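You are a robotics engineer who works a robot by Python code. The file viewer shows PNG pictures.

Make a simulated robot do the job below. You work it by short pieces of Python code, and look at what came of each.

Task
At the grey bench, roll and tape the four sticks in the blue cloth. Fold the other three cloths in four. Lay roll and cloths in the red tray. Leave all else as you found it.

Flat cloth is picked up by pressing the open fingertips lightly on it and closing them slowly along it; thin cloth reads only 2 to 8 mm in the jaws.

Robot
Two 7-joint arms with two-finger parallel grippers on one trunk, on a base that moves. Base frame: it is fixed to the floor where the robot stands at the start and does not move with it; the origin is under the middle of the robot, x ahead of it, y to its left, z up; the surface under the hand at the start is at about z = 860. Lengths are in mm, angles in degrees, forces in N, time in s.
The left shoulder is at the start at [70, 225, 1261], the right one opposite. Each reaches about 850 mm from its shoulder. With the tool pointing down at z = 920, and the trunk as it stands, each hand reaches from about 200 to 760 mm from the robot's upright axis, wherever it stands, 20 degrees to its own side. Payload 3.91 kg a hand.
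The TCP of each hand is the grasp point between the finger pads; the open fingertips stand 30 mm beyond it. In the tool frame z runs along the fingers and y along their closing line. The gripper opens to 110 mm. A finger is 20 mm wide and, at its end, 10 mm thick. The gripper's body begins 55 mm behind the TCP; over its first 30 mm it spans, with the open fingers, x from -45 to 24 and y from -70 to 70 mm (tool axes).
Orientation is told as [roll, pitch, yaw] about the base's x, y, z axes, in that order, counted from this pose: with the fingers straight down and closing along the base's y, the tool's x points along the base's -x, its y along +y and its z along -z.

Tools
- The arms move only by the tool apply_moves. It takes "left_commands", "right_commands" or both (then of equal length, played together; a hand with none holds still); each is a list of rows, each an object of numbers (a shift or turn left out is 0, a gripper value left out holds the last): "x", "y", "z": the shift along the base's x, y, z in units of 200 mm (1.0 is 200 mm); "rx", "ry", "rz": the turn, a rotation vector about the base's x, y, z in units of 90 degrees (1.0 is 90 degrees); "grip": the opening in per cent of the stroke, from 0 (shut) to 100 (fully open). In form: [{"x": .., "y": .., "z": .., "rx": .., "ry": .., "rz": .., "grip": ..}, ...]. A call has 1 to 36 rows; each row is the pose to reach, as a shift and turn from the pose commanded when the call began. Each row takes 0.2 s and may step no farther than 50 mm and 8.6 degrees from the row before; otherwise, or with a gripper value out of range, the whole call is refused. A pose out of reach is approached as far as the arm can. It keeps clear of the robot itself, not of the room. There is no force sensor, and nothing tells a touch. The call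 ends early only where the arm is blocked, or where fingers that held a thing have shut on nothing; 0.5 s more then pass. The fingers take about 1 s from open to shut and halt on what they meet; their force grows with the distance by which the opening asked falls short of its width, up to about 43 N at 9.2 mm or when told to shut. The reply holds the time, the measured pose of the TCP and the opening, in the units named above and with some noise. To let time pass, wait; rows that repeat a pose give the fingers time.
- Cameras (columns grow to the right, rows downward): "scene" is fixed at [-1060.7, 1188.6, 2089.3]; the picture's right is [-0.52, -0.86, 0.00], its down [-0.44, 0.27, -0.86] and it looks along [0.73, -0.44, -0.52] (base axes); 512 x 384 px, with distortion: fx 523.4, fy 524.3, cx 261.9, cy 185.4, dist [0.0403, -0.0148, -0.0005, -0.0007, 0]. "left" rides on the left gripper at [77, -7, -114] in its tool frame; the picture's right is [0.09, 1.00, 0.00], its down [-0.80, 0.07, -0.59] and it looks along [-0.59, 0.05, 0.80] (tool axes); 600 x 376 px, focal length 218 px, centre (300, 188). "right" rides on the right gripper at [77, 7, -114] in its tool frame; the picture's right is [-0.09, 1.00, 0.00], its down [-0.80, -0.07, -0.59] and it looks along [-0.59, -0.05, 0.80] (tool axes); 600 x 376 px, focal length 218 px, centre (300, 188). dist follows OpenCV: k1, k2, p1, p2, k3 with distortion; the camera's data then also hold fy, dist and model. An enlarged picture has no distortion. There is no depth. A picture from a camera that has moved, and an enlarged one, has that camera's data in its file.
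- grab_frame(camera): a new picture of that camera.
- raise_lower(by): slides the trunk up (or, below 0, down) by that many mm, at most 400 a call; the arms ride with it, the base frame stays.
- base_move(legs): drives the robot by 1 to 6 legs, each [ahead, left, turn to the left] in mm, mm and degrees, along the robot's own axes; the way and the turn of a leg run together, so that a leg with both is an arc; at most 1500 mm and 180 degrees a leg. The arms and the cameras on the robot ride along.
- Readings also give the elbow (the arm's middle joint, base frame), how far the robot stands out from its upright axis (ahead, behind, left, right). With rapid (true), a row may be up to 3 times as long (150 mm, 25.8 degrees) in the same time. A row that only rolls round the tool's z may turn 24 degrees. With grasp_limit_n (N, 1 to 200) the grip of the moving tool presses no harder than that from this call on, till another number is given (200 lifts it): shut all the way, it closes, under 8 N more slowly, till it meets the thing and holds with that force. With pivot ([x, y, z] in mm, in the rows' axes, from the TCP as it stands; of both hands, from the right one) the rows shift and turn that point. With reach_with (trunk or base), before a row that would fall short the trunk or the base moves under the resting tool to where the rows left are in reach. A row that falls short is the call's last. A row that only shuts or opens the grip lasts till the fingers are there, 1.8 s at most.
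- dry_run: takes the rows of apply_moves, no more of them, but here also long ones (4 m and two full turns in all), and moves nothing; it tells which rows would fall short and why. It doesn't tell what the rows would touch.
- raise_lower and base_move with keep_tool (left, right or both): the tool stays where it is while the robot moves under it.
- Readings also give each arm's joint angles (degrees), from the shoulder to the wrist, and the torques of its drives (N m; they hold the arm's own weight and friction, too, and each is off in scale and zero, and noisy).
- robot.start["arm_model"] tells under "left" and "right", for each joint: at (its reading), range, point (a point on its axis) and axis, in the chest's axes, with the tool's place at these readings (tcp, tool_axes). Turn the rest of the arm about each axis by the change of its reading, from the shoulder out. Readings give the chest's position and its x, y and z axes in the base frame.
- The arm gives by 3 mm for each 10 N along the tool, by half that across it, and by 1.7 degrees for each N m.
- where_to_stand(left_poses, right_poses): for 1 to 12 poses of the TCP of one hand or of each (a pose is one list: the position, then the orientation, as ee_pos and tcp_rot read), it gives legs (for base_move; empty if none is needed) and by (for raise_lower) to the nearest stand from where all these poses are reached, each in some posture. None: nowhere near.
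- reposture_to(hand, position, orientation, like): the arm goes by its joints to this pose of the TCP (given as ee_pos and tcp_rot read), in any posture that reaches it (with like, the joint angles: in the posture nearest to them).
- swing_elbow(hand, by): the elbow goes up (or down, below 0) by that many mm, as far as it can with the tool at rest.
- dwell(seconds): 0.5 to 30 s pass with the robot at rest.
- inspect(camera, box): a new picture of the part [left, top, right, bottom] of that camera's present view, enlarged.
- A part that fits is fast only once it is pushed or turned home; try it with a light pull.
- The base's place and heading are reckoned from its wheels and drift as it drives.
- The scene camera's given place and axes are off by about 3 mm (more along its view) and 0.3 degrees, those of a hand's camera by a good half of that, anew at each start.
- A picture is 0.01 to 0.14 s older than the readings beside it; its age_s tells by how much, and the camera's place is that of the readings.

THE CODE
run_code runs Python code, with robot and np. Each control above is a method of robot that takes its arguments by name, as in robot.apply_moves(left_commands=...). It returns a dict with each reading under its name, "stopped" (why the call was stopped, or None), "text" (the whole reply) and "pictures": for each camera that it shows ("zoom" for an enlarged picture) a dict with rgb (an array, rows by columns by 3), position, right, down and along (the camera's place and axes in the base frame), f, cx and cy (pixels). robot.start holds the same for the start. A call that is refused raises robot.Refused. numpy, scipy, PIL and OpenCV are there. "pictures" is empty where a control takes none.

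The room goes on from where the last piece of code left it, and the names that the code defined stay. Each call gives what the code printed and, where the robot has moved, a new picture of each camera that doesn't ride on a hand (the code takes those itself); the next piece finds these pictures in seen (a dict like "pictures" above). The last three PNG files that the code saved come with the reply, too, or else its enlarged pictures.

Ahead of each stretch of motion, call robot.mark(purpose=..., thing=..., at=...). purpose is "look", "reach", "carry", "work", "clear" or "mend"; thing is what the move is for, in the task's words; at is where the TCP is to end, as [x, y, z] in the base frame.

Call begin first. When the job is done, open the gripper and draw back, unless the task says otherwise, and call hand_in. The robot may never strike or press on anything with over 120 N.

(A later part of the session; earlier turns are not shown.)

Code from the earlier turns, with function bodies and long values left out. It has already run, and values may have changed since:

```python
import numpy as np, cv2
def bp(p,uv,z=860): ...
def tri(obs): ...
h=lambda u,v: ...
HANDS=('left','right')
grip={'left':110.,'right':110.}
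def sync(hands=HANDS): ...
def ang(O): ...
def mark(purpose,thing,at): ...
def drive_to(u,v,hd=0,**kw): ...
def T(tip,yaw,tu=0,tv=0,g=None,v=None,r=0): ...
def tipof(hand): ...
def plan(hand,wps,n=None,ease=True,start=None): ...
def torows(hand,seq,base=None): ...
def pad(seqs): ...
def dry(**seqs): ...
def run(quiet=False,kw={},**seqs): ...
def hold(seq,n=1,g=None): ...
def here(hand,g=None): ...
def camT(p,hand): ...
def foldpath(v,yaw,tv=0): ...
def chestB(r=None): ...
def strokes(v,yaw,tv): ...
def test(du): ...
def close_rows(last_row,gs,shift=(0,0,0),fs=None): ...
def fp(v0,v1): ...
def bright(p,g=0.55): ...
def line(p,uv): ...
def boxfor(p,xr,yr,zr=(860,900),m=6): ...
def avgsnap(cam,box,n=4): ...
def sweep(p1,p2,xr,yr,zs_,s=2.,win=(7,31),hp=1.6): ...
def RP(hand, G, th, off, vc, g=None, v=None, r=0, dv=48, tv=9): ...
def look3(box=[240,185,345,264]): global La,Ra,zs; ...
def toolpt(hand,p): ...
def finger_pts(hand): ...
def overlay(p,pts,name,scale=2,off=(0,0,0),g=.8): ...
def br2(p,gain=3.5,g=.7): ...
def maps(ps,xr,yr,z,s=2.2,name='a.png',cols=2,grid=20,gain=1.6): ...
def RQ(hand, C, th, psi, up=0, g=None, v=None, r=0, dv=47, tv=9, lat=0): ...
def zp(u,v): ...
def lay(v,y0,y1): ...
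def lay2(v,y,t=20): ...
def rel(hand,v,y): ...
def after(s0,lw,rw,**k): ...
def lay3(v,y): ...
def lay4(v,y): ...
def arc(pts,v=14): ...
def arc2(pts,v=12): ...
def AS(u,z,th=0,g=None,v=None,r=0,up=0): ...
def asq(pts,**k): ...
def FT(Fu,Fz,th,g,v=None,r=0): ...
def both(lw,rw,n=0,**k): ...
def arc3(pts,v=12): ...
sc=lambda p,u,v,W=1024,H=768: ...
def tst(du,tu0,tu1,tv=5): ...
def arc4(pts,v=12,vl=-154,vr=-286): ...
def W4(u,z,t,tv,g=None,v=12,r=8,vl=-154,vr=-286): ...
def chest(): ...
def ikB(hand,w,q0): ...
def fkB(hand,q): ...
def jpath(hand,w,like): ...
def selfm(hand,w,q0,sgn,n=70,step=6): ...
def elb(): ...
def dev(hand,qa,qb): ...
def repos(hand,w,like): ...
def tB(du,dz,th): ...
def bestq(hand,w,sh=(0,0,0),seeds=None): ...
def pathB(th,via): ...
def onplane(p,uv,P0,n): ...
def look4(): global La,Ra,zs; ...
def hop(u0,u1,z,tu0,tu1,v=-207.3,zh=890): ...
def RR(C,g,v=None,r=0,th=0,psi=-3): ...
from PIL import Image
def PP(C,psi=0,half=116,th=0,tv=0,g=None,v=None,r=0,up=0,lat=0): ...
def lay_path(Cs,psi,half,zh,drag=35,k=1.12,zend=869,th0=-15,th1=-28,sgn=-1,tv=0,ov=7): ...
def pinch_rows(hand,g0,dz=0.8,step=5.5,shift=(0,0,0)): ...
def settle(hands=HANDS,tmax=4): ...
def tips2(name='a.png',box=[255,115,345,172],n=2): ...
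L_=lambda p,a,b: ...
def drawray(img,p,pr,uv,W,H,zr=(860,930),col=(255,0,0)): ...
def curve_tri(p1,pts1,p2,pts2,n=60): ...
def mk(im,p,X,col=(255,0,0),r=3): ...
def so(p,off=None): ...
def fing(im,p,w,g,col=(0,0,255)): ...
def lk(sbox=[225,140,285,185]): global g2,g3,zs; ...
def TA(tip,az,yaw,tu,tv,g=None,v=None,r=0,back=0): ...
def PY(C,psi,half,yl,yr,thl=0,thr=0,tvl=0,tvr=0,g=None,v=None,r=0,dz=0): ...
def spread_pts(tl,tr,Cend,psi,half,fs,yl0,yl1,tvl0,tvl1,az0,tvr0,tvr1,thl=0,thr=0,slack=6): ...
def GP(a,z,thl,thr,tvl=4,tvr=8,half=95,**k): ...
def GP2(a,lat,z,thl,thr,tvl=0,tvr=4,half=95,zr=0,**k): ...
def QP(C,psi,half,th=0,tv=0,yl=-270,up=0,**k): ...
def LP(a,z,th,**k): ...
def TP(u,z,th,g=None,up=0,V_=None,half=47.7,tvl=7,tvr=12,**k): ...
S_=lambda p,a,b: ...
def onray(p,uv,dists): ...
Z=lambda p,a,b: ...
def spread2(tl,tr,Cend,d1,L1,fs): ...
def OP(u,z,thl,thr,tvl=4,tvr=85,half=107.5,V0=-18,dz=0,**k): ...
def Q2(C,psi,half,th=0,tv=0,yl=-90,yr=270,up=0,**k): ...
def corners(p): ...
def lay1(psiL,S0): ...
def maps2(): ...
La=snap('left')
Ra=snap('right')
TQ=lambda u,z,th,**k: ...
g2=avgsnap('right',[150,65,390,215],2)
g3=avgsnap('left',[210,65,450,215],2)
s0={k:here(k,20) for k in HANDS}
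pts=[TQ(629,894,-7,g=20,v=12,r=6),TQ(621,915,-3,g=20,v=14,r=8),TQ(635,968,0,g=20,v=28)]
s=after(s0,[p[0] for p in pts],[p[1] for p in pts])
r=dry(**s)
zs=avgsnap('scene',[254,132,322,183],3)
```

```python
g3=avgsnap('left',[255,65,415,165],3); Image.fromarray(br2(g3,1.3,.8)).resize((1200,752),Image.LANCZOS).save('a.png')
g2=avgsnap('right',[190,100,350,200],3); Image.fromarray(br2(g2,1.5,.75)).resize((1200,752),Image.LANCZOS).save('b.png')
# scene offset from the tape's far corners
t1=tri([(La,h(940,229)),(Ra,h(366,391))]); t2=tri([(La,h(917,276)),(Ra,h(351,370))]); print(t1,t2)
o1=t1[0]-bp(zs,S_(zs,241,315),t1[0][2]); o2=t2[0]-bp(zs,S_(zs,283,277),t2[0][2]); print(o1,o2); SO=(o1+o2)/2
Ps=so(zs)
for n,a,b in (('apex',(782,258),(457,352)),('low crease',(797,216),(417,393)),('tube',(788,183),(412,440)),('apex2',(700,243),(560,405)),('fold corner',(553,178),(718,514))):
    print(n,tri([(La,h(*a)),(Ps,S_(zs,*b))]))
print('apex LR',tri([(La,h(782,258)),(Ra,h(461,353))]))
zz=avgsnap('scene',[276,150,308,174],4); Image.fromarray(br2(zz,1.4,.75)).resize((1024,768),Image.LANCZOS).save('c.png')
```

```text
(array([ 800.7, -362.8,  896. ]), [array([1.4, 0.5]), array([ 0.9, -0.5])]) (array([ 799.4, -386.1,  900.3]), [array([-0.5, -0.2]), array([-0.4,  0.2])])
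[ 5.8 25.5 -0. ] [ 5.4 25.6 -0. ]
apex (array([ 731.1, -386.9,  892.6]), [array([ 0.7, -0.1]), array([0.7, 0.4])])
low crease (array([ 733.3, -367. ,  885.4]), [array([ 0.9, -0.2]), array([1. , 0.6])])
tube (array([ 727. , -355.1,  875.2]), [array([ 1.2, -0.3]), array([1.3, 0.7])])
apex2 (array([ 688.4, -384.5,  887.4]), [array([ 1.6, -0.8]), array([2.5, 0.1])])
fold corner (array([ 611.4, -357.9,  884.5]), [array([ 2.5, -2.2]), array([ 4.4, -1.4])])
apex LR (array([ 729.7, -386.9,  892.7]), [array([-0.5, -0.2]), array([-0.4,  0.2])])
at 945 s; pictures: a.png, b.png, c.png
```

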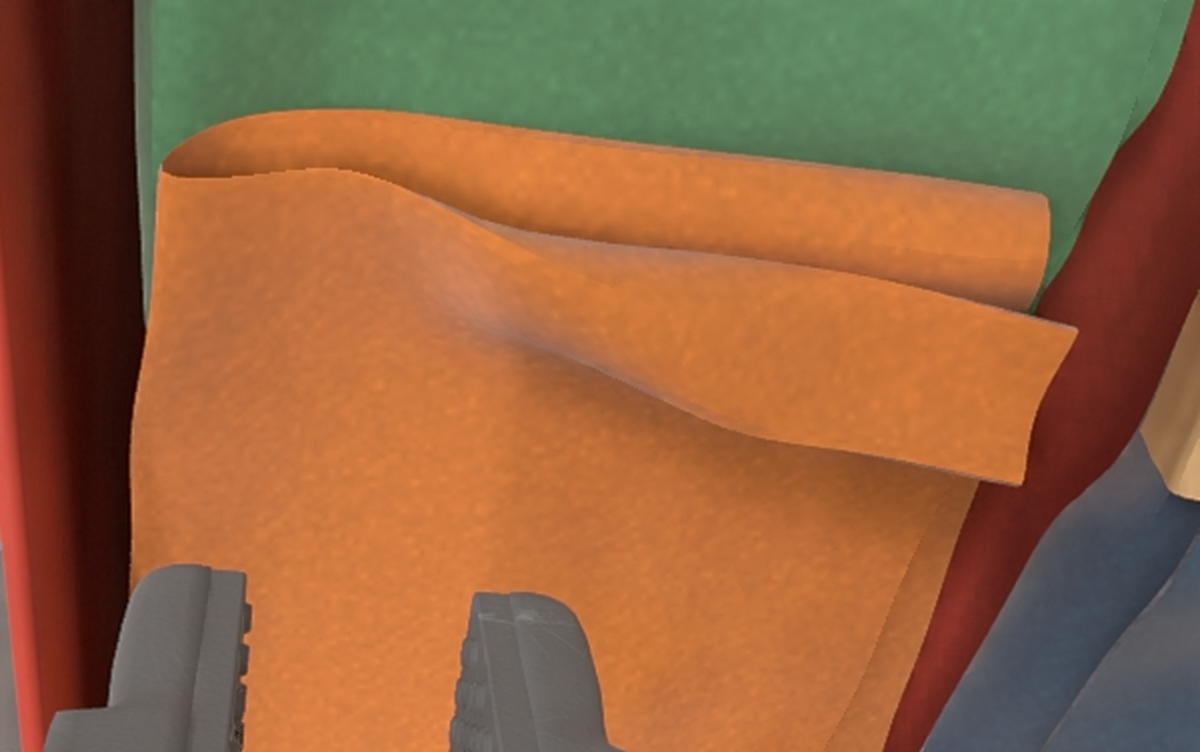

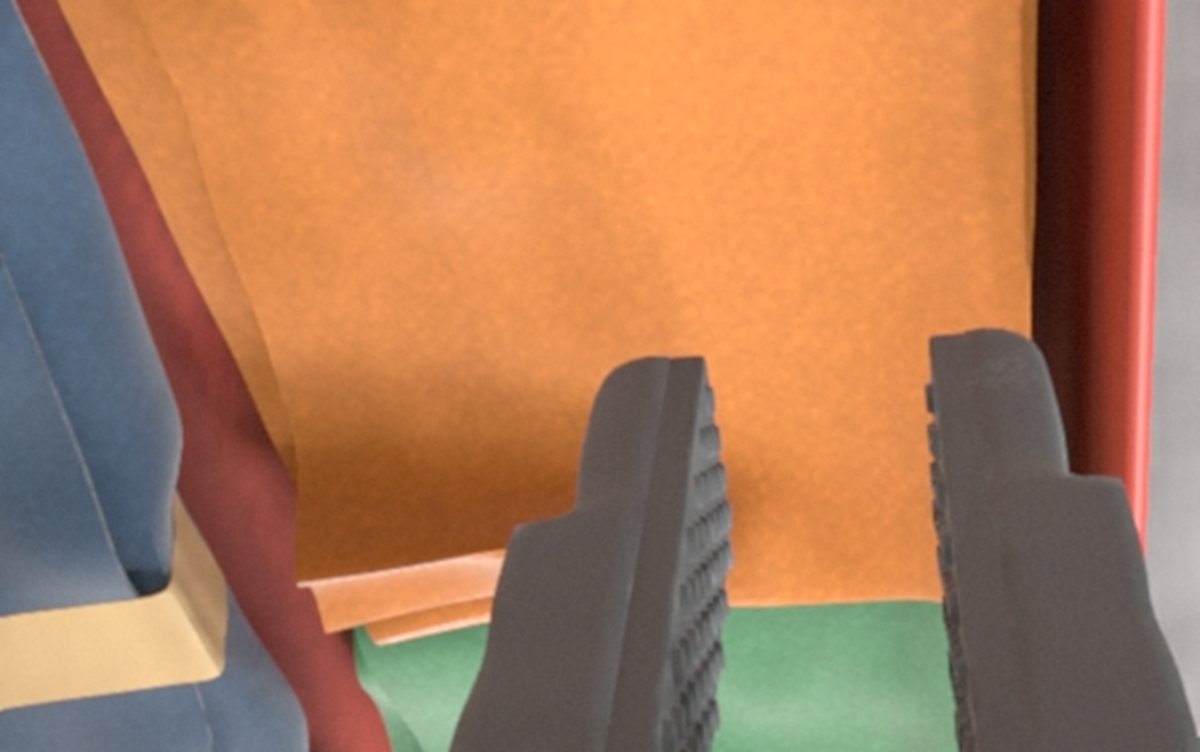

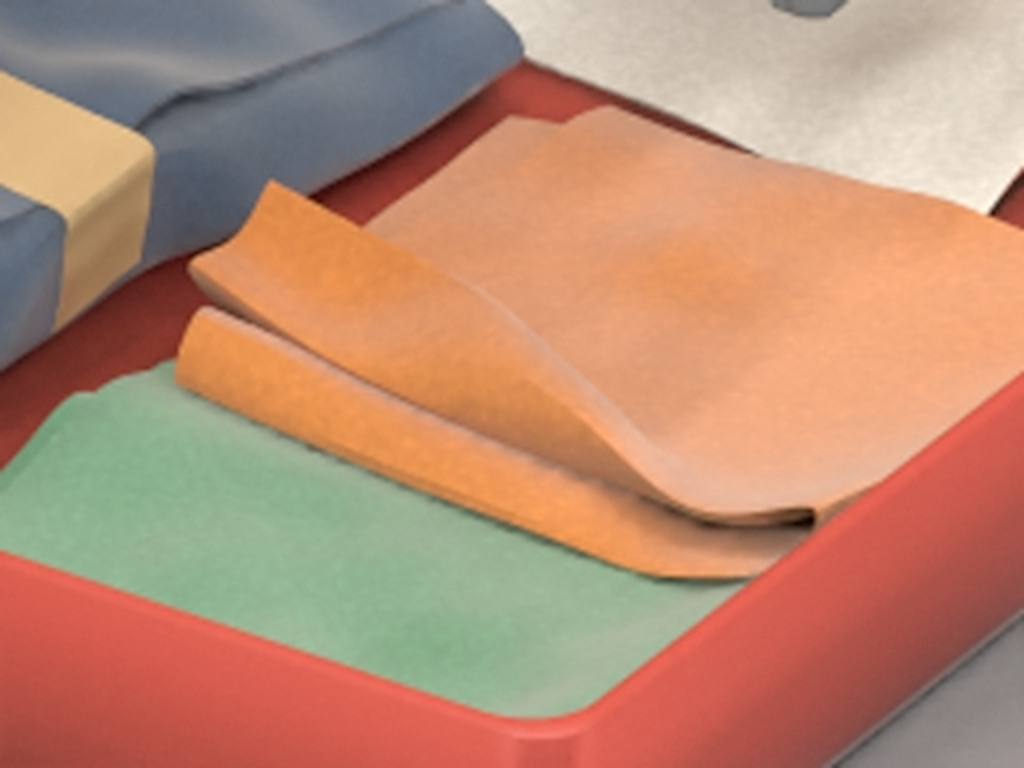

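```python
sync()
lw=[T([704,-380,925],-90,0,4,g=26,v=36,r=20),T([707,-379,898],-90,0,1,g=26,v=16,r=6),T([707,-374,873.5],-90,0,0,g=26,v=10)]
rw=[T([600,-520,1010],90,0,-10,g=60,v=30,r=30),T([545,-560,1050],90,0,-10,g=90,v=30)]
L=plan('left',lw); R=plan('right',rw); print(len(L),len(R))
s=dict(left=L,right=R); r=dry(**s)
if 'every row' in r['text']:
    mark('work','orange cloth',lw[-1]['P'])
    try: run(kw=dict(grasp_limit_n=200),**s)
    except RuntimeError as e: print(e)
g3=avgsnap('left',[210,85,410,210],2); Image.fromarray(br2(g3,1.3,.8)).resize((1200,752),Image.LANCZOS).save('a.png')
zz=avgsnap('scene',[266,144,314,180],3); Image.fromarray(br2(zz,1.4,.75)).resize((1024,768),Image.LANCZOS).save('c.png')
```

```text
8 7
8 rows: every row is in reach
t 946.9 stopped None
left [ 707.4 -374.4  902.7] [-90.2   0.    0.3] err [ 0.4 -0.4 -0.8] w 25.9 q [  86.    6. -119.   65.  -61.    8.   63.]
right [ 545.9 -565.4 1079.2] [89.8 -0.  -9.9] err [ 0.9 -0.2 -0.3] w 90.1 q [ 104.   55. -104.  129.  -73.    7.   74.]
stand [ 170.2 -406.8] -0.2 chest z 1333.9
at 947 s; pictures: scene, a.png, c.png
```

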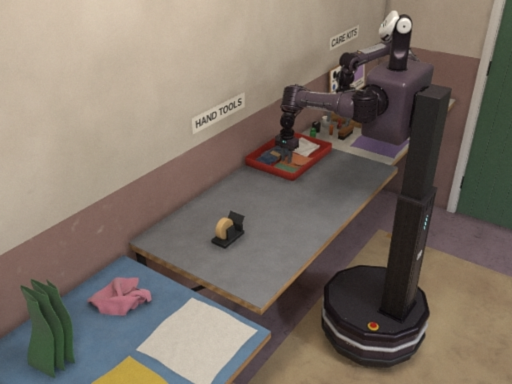

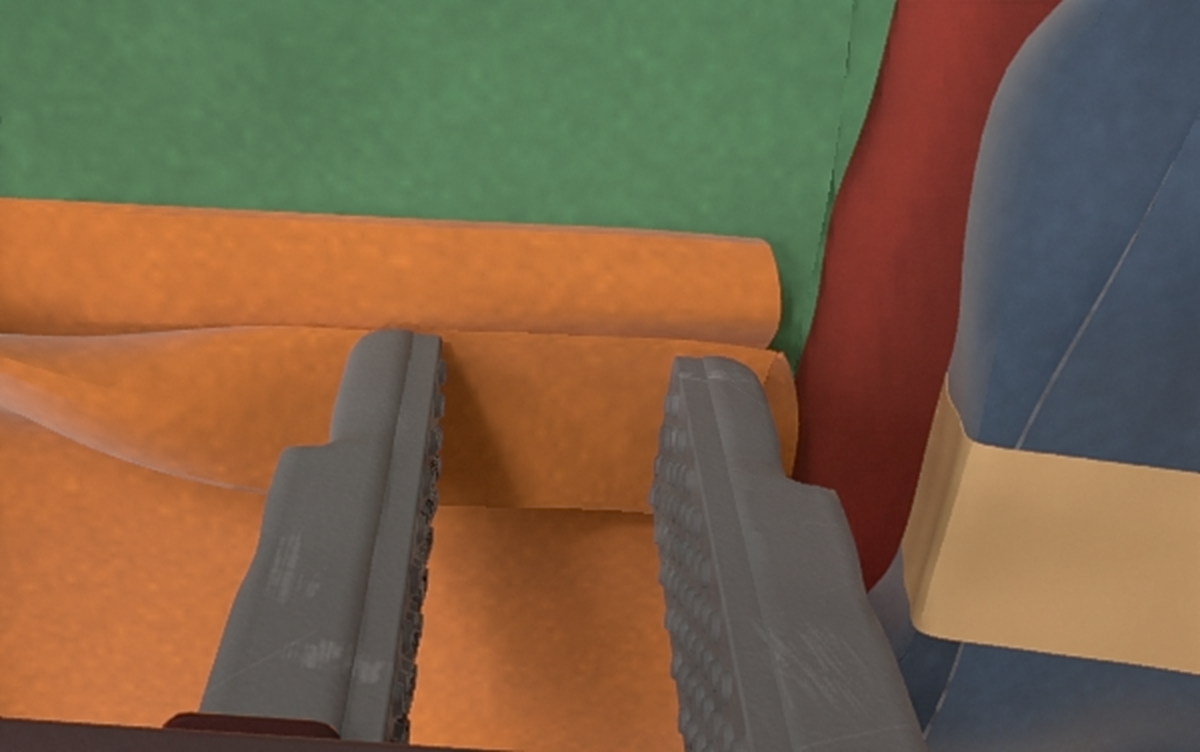

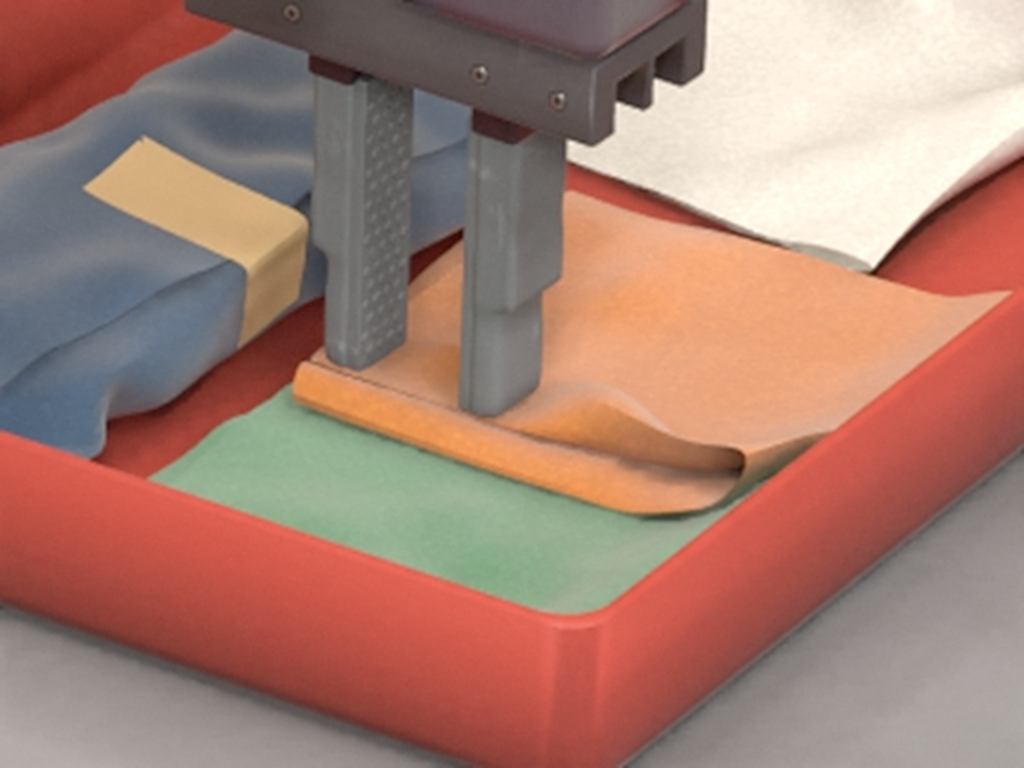

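```python
s1=plan('left',[T([707,-374,870],-90,0,0,g=26,v=6)])
try:
    run(kw=dict(grasp_limit_n=200),left=s1)
    lw=[T([707,-374,905],-90,0,0,g=26,v=16,r=15),T([660,-350,985],-90,0,6,g=70,v=36)]
    mark('clear','orange cloth',lw[-1]['P'])
    run(kw=dict(grasp_limit_n=200),left=plan('left',lw))
except RuntimeError as e: print(e)
look3([254,132,322,183])
zs=avgsnap('scene',[254,132,322,183],3); Image.fromarray(br2(zs,1.4,.75)).resize((1024,768),Image.LANCZOS).save('c.png')
```

```text
t 947.6 stopped None
left [ 707.1 -374.2  899.7] [-90.1  -0.1   0.3] err [ 0.1 -0.2 -0.3] w 25.9 q [  85.    6. -119.   65.  -61.    8.   62.]
right [ 545.6 -565.8 1079.2] [89.8 -0.  -9.9] err [ 0.6 -0.6 -0.3] w 90.1 q [ 104.   55. -104.  129.  -73.    7.   74.]
stand [ 170.2 -406.8] -0.2 chest z 1333.9
t 949.3 stopped None
left [ 660.4 -347.3 1014.5] [-90.2  -0.3   6.1] err [ 0.4 -0.4 -0.3] w 70.0 q [  98.   25. -110.   95.  -66.    7.   70.]
right [ 545.6 -565.4 1079.3] [89.8 -0.  -9.9] err [ 0.6 -0.2 -0.2] w 90.1 q [ 104.   55. -104.  129.  -73.    7.   74.]
stand [ 170.2 -406.8] -0.2 chest z 1333.8
at 949 s; pictures: scene, a.png, b.png, c.png
```

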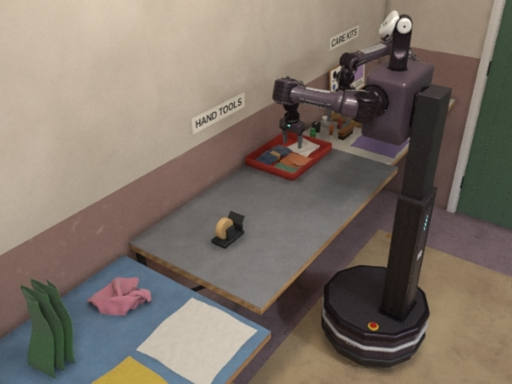

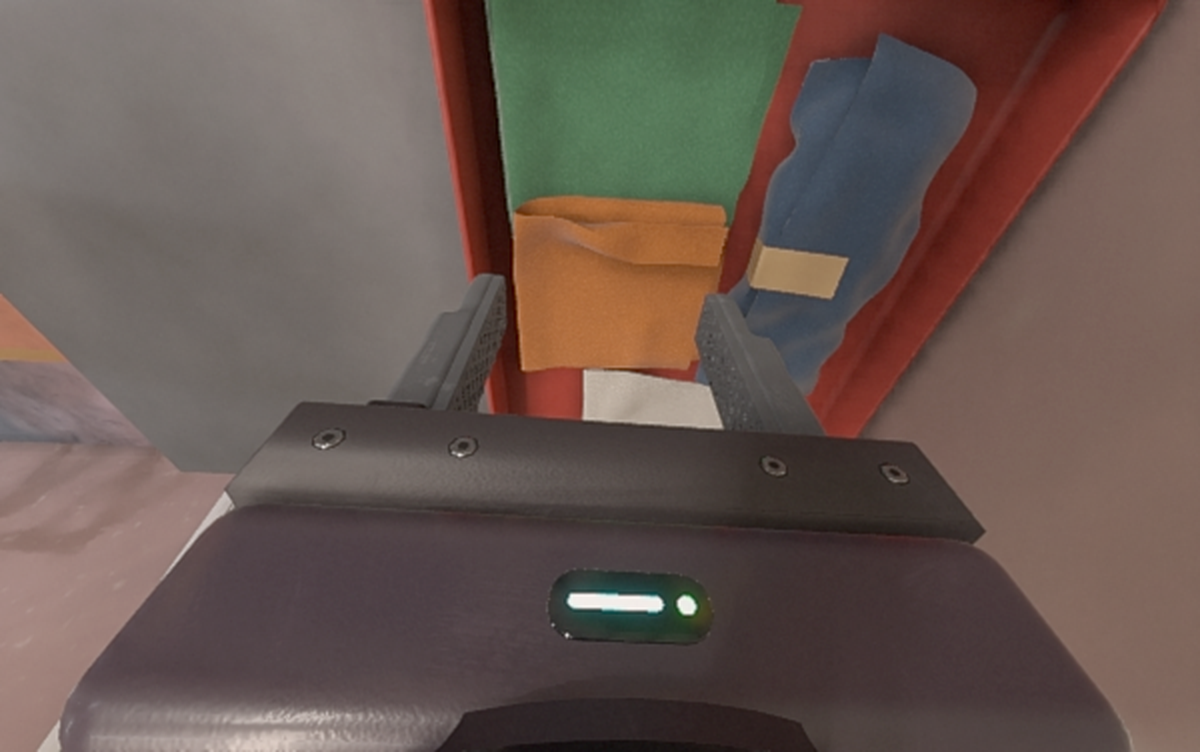

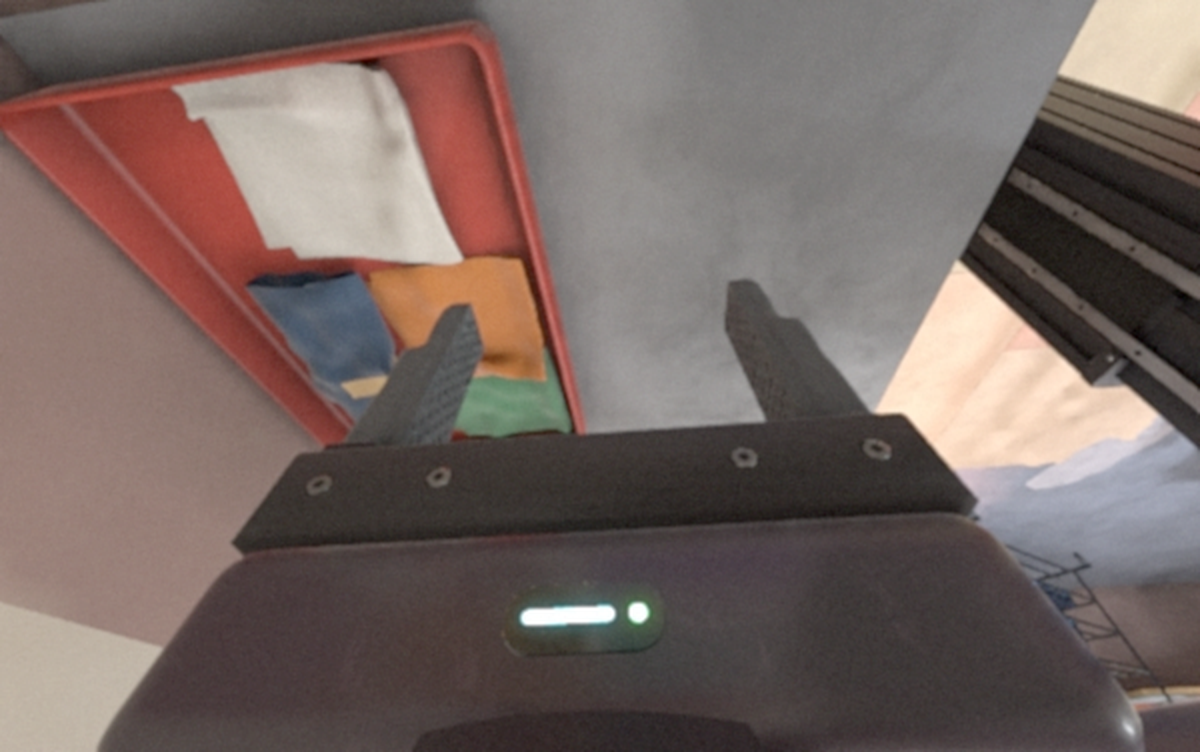

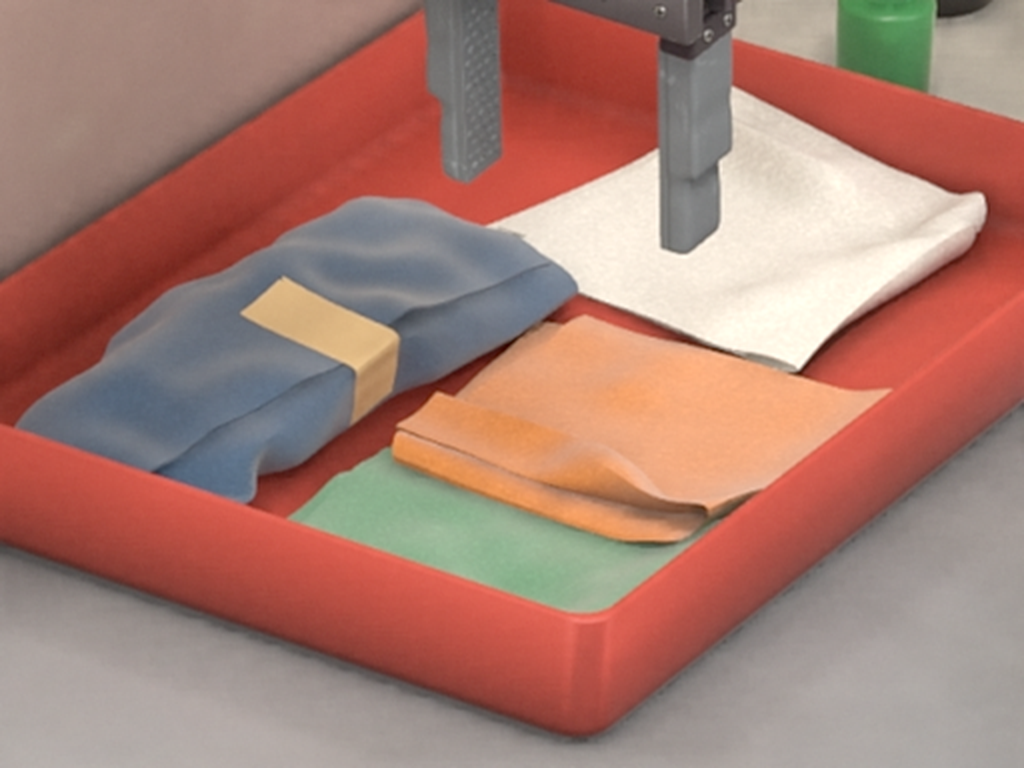

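```python
gl=avgsnap('left',[230,0,530,188],3)
sync()
lw=[T([545,-250,1060],-90,0,8,g=100,v=36)]
s=dict(left=plan('left',lw)); s['right']=here('right',100)*len(s['left'])
r=dry(**s)
if 'every row' in r['text']:
    mark('clear','red tray',lw[-1]['P'])
    try: run(kw=dict(grasp_limit_n=200),**s)
    except RuntimeError as e: print(e)
Image.fromarray(br2(gl,1.5,.75)).resize((1200,752),Image.LANCZOS).save('a.png')
gr=avgsnap('right',[60,15,310,172],3); Image.fromarray(br2(gr,1.3,.8)).resize((1200,752),Image.LANCZOS).save('b.png')
zs=avgsnap('scene',[240,118,336,190],3); Image.fromarray(br2(zs,1.4,.75)).resize((1024,768),Image.LANCZOS).save('c.png')
```

```text
6 rows: every row is in reach
t 951.0 stopped None
left [ 544.1 -245.4 1089.6] [-89.6  -0.    7.8] err [-0.9  0.4 -0.1] w 100.0 q [ 111.   55. -110.  130.  -73.   10.   75.]
right [ 546.1 -564.4 1079.4] [89.9  0.1 -9.9] err [0.4 1.  0.1] w 100.0 q [ 104.   55. -104.  129.  -73.    7.   74.]
stand [ 170.2 -406.8] -0.2 chest z 1334.7
at 951 s; pictures: scene, a.png, b.png, c.png
```

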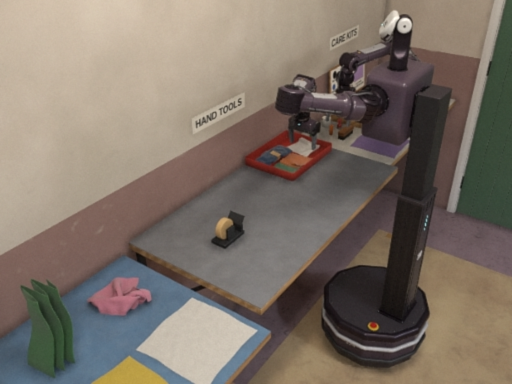

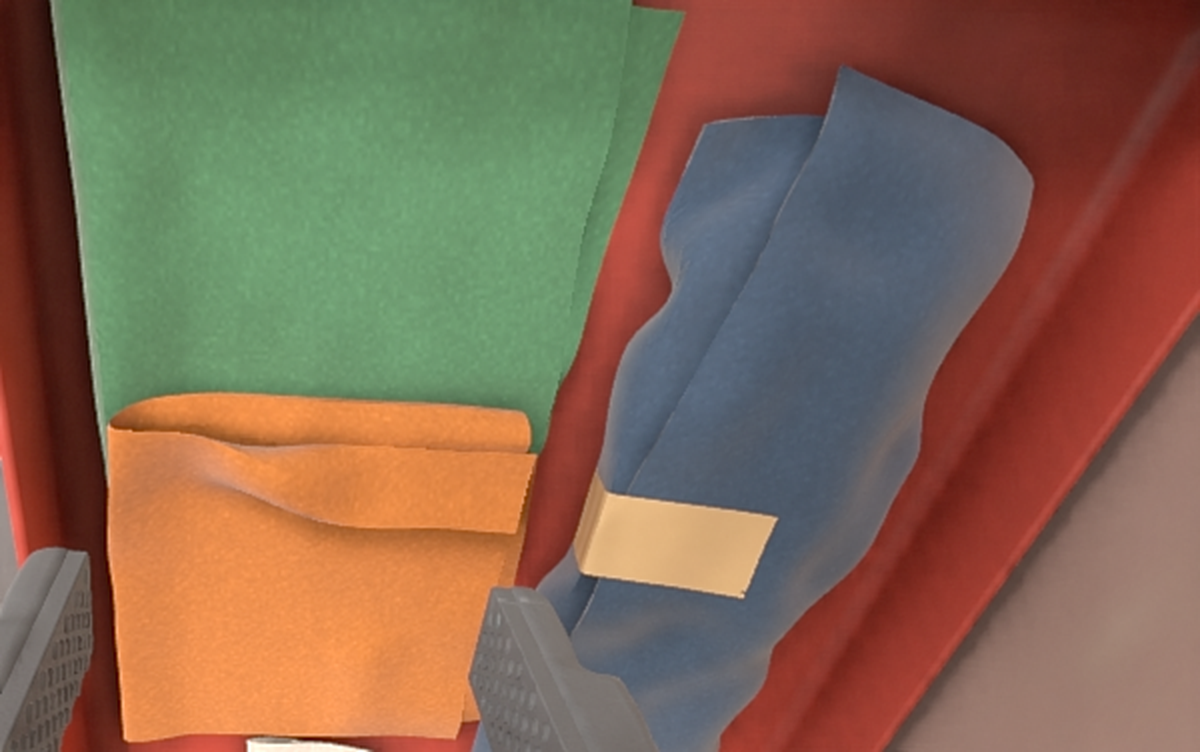

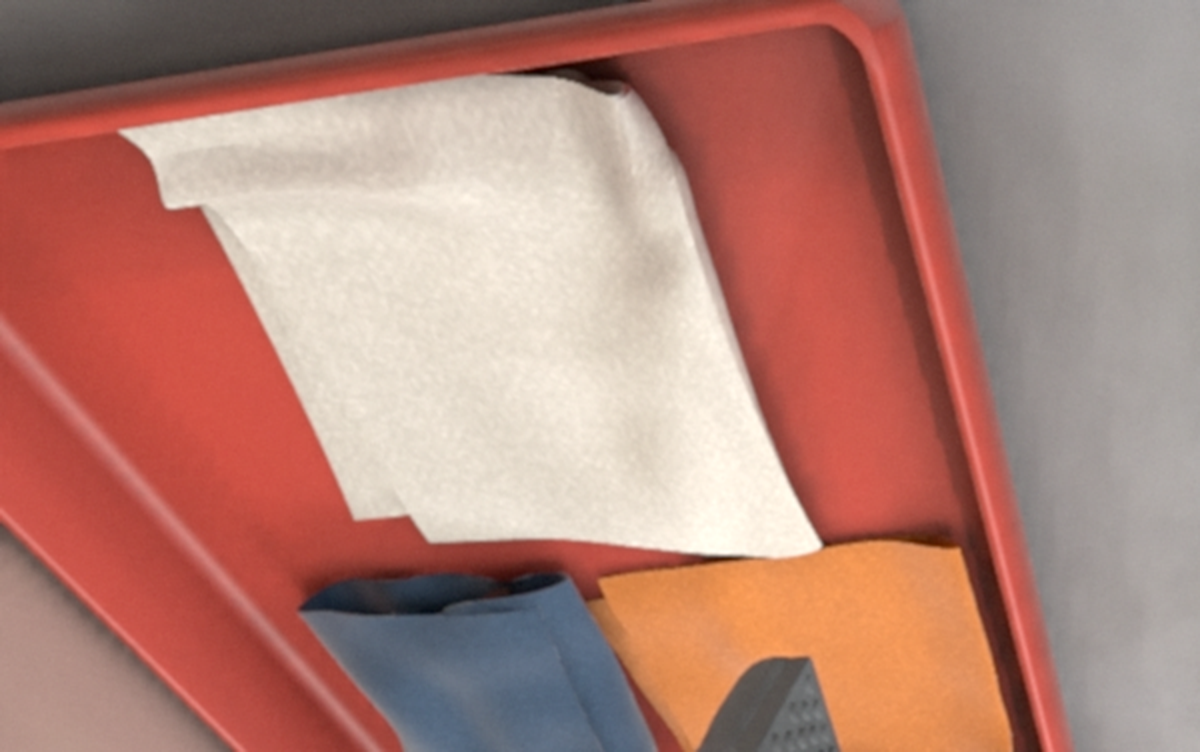

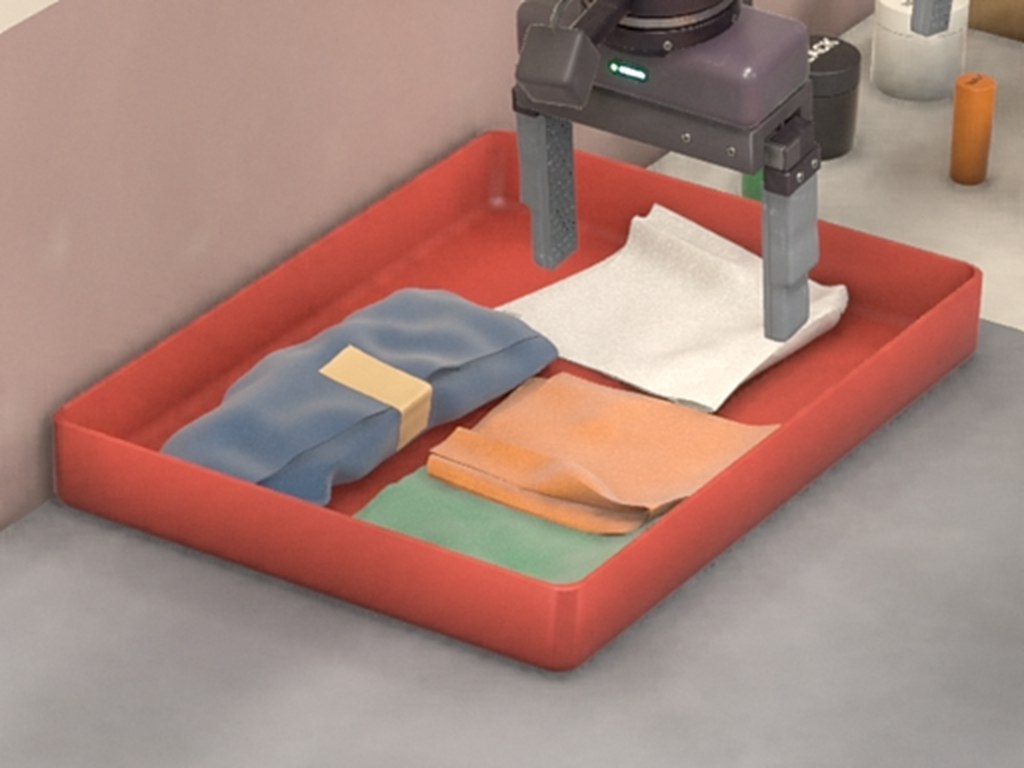

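```python
p0=robot.start['pictures']['scene']['rgb']; p1=avgsnap('scene',None,3)['rgb']
im=np.hstack([np.array(Image.fromarray(np.uint8(x)).resize((896,672),Image.LANCZOS)) for x in (p0,p1)]); Image.fromarray(im).save('c.png')
gl=avgsnap('left',[310,55,490,168],3); Image.fromarray(br2(gl,1.7,.7)).resize((1200,752),Image.LANCZOS).save('a.png')
```

```text
at 951 s; pictures: c.png, a.png
```

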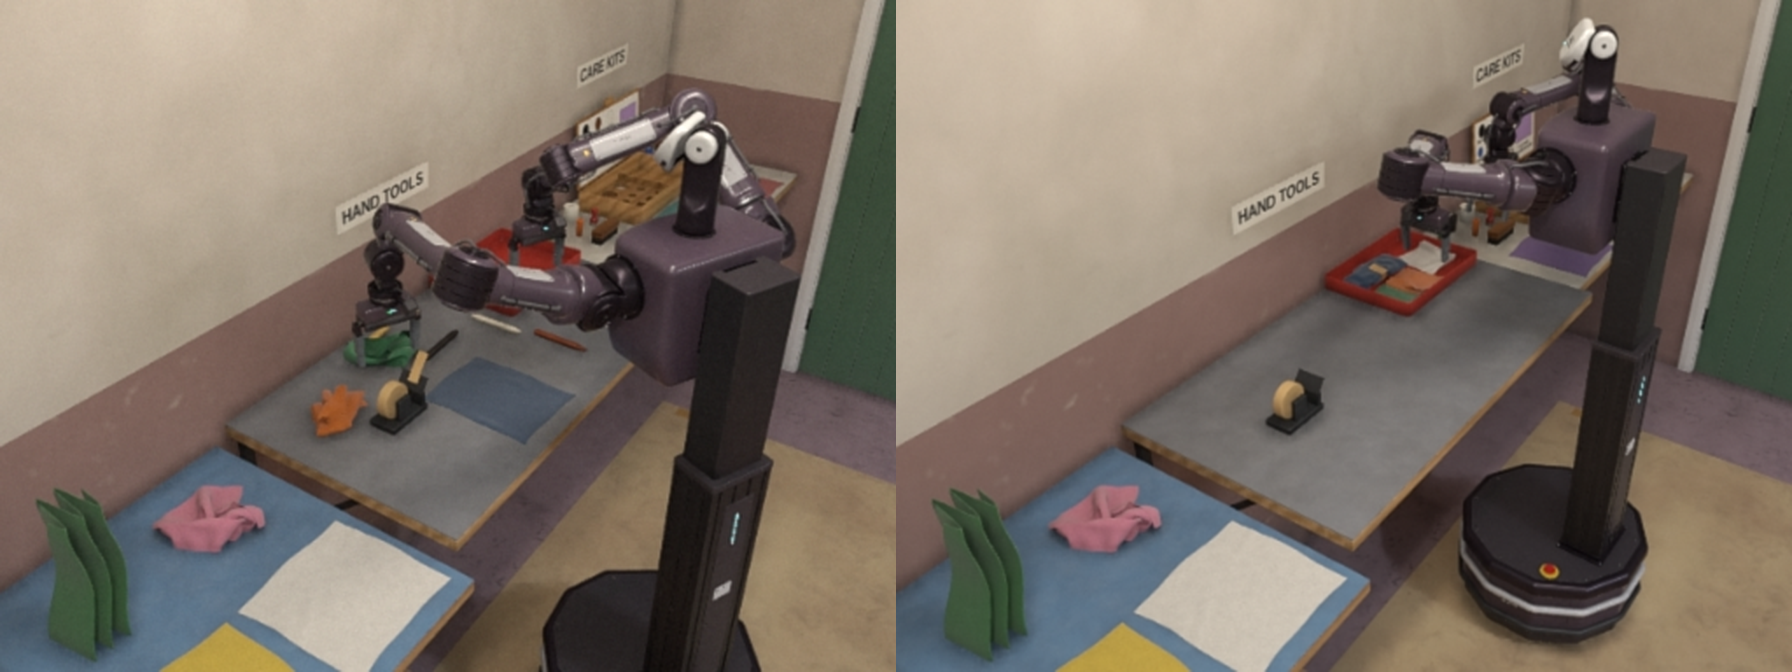

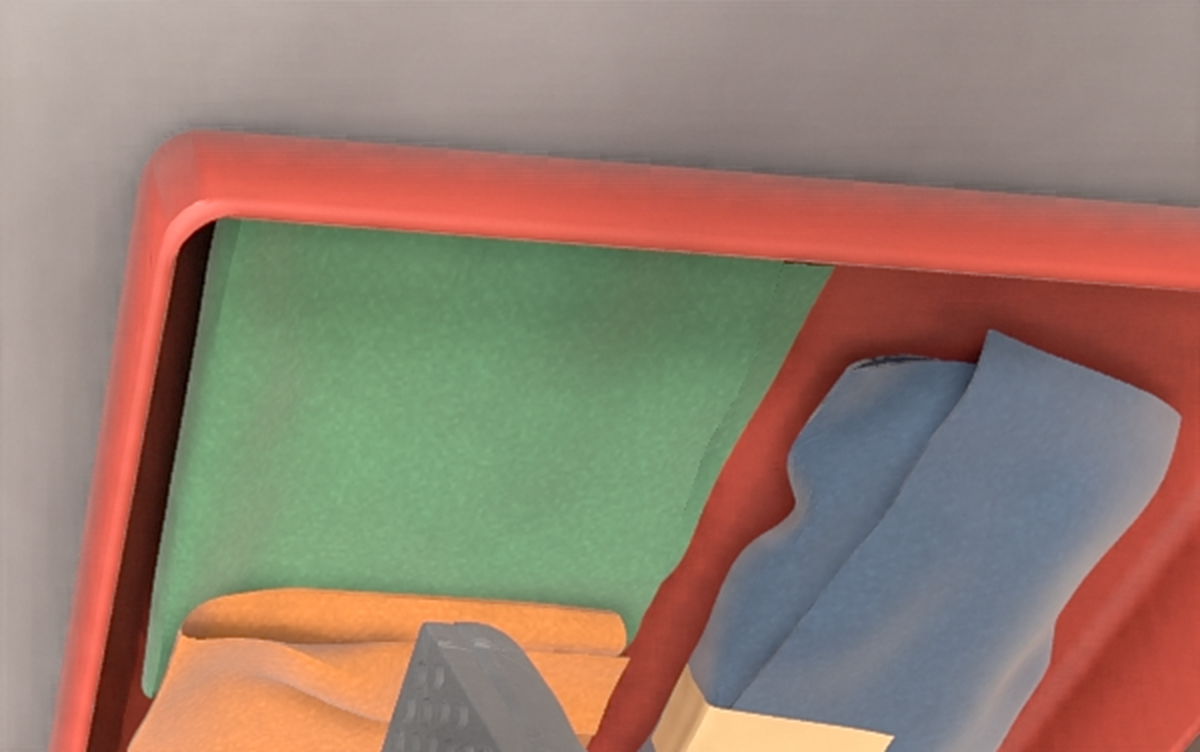

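Request:
hand_in()

```text
Handed in.
```

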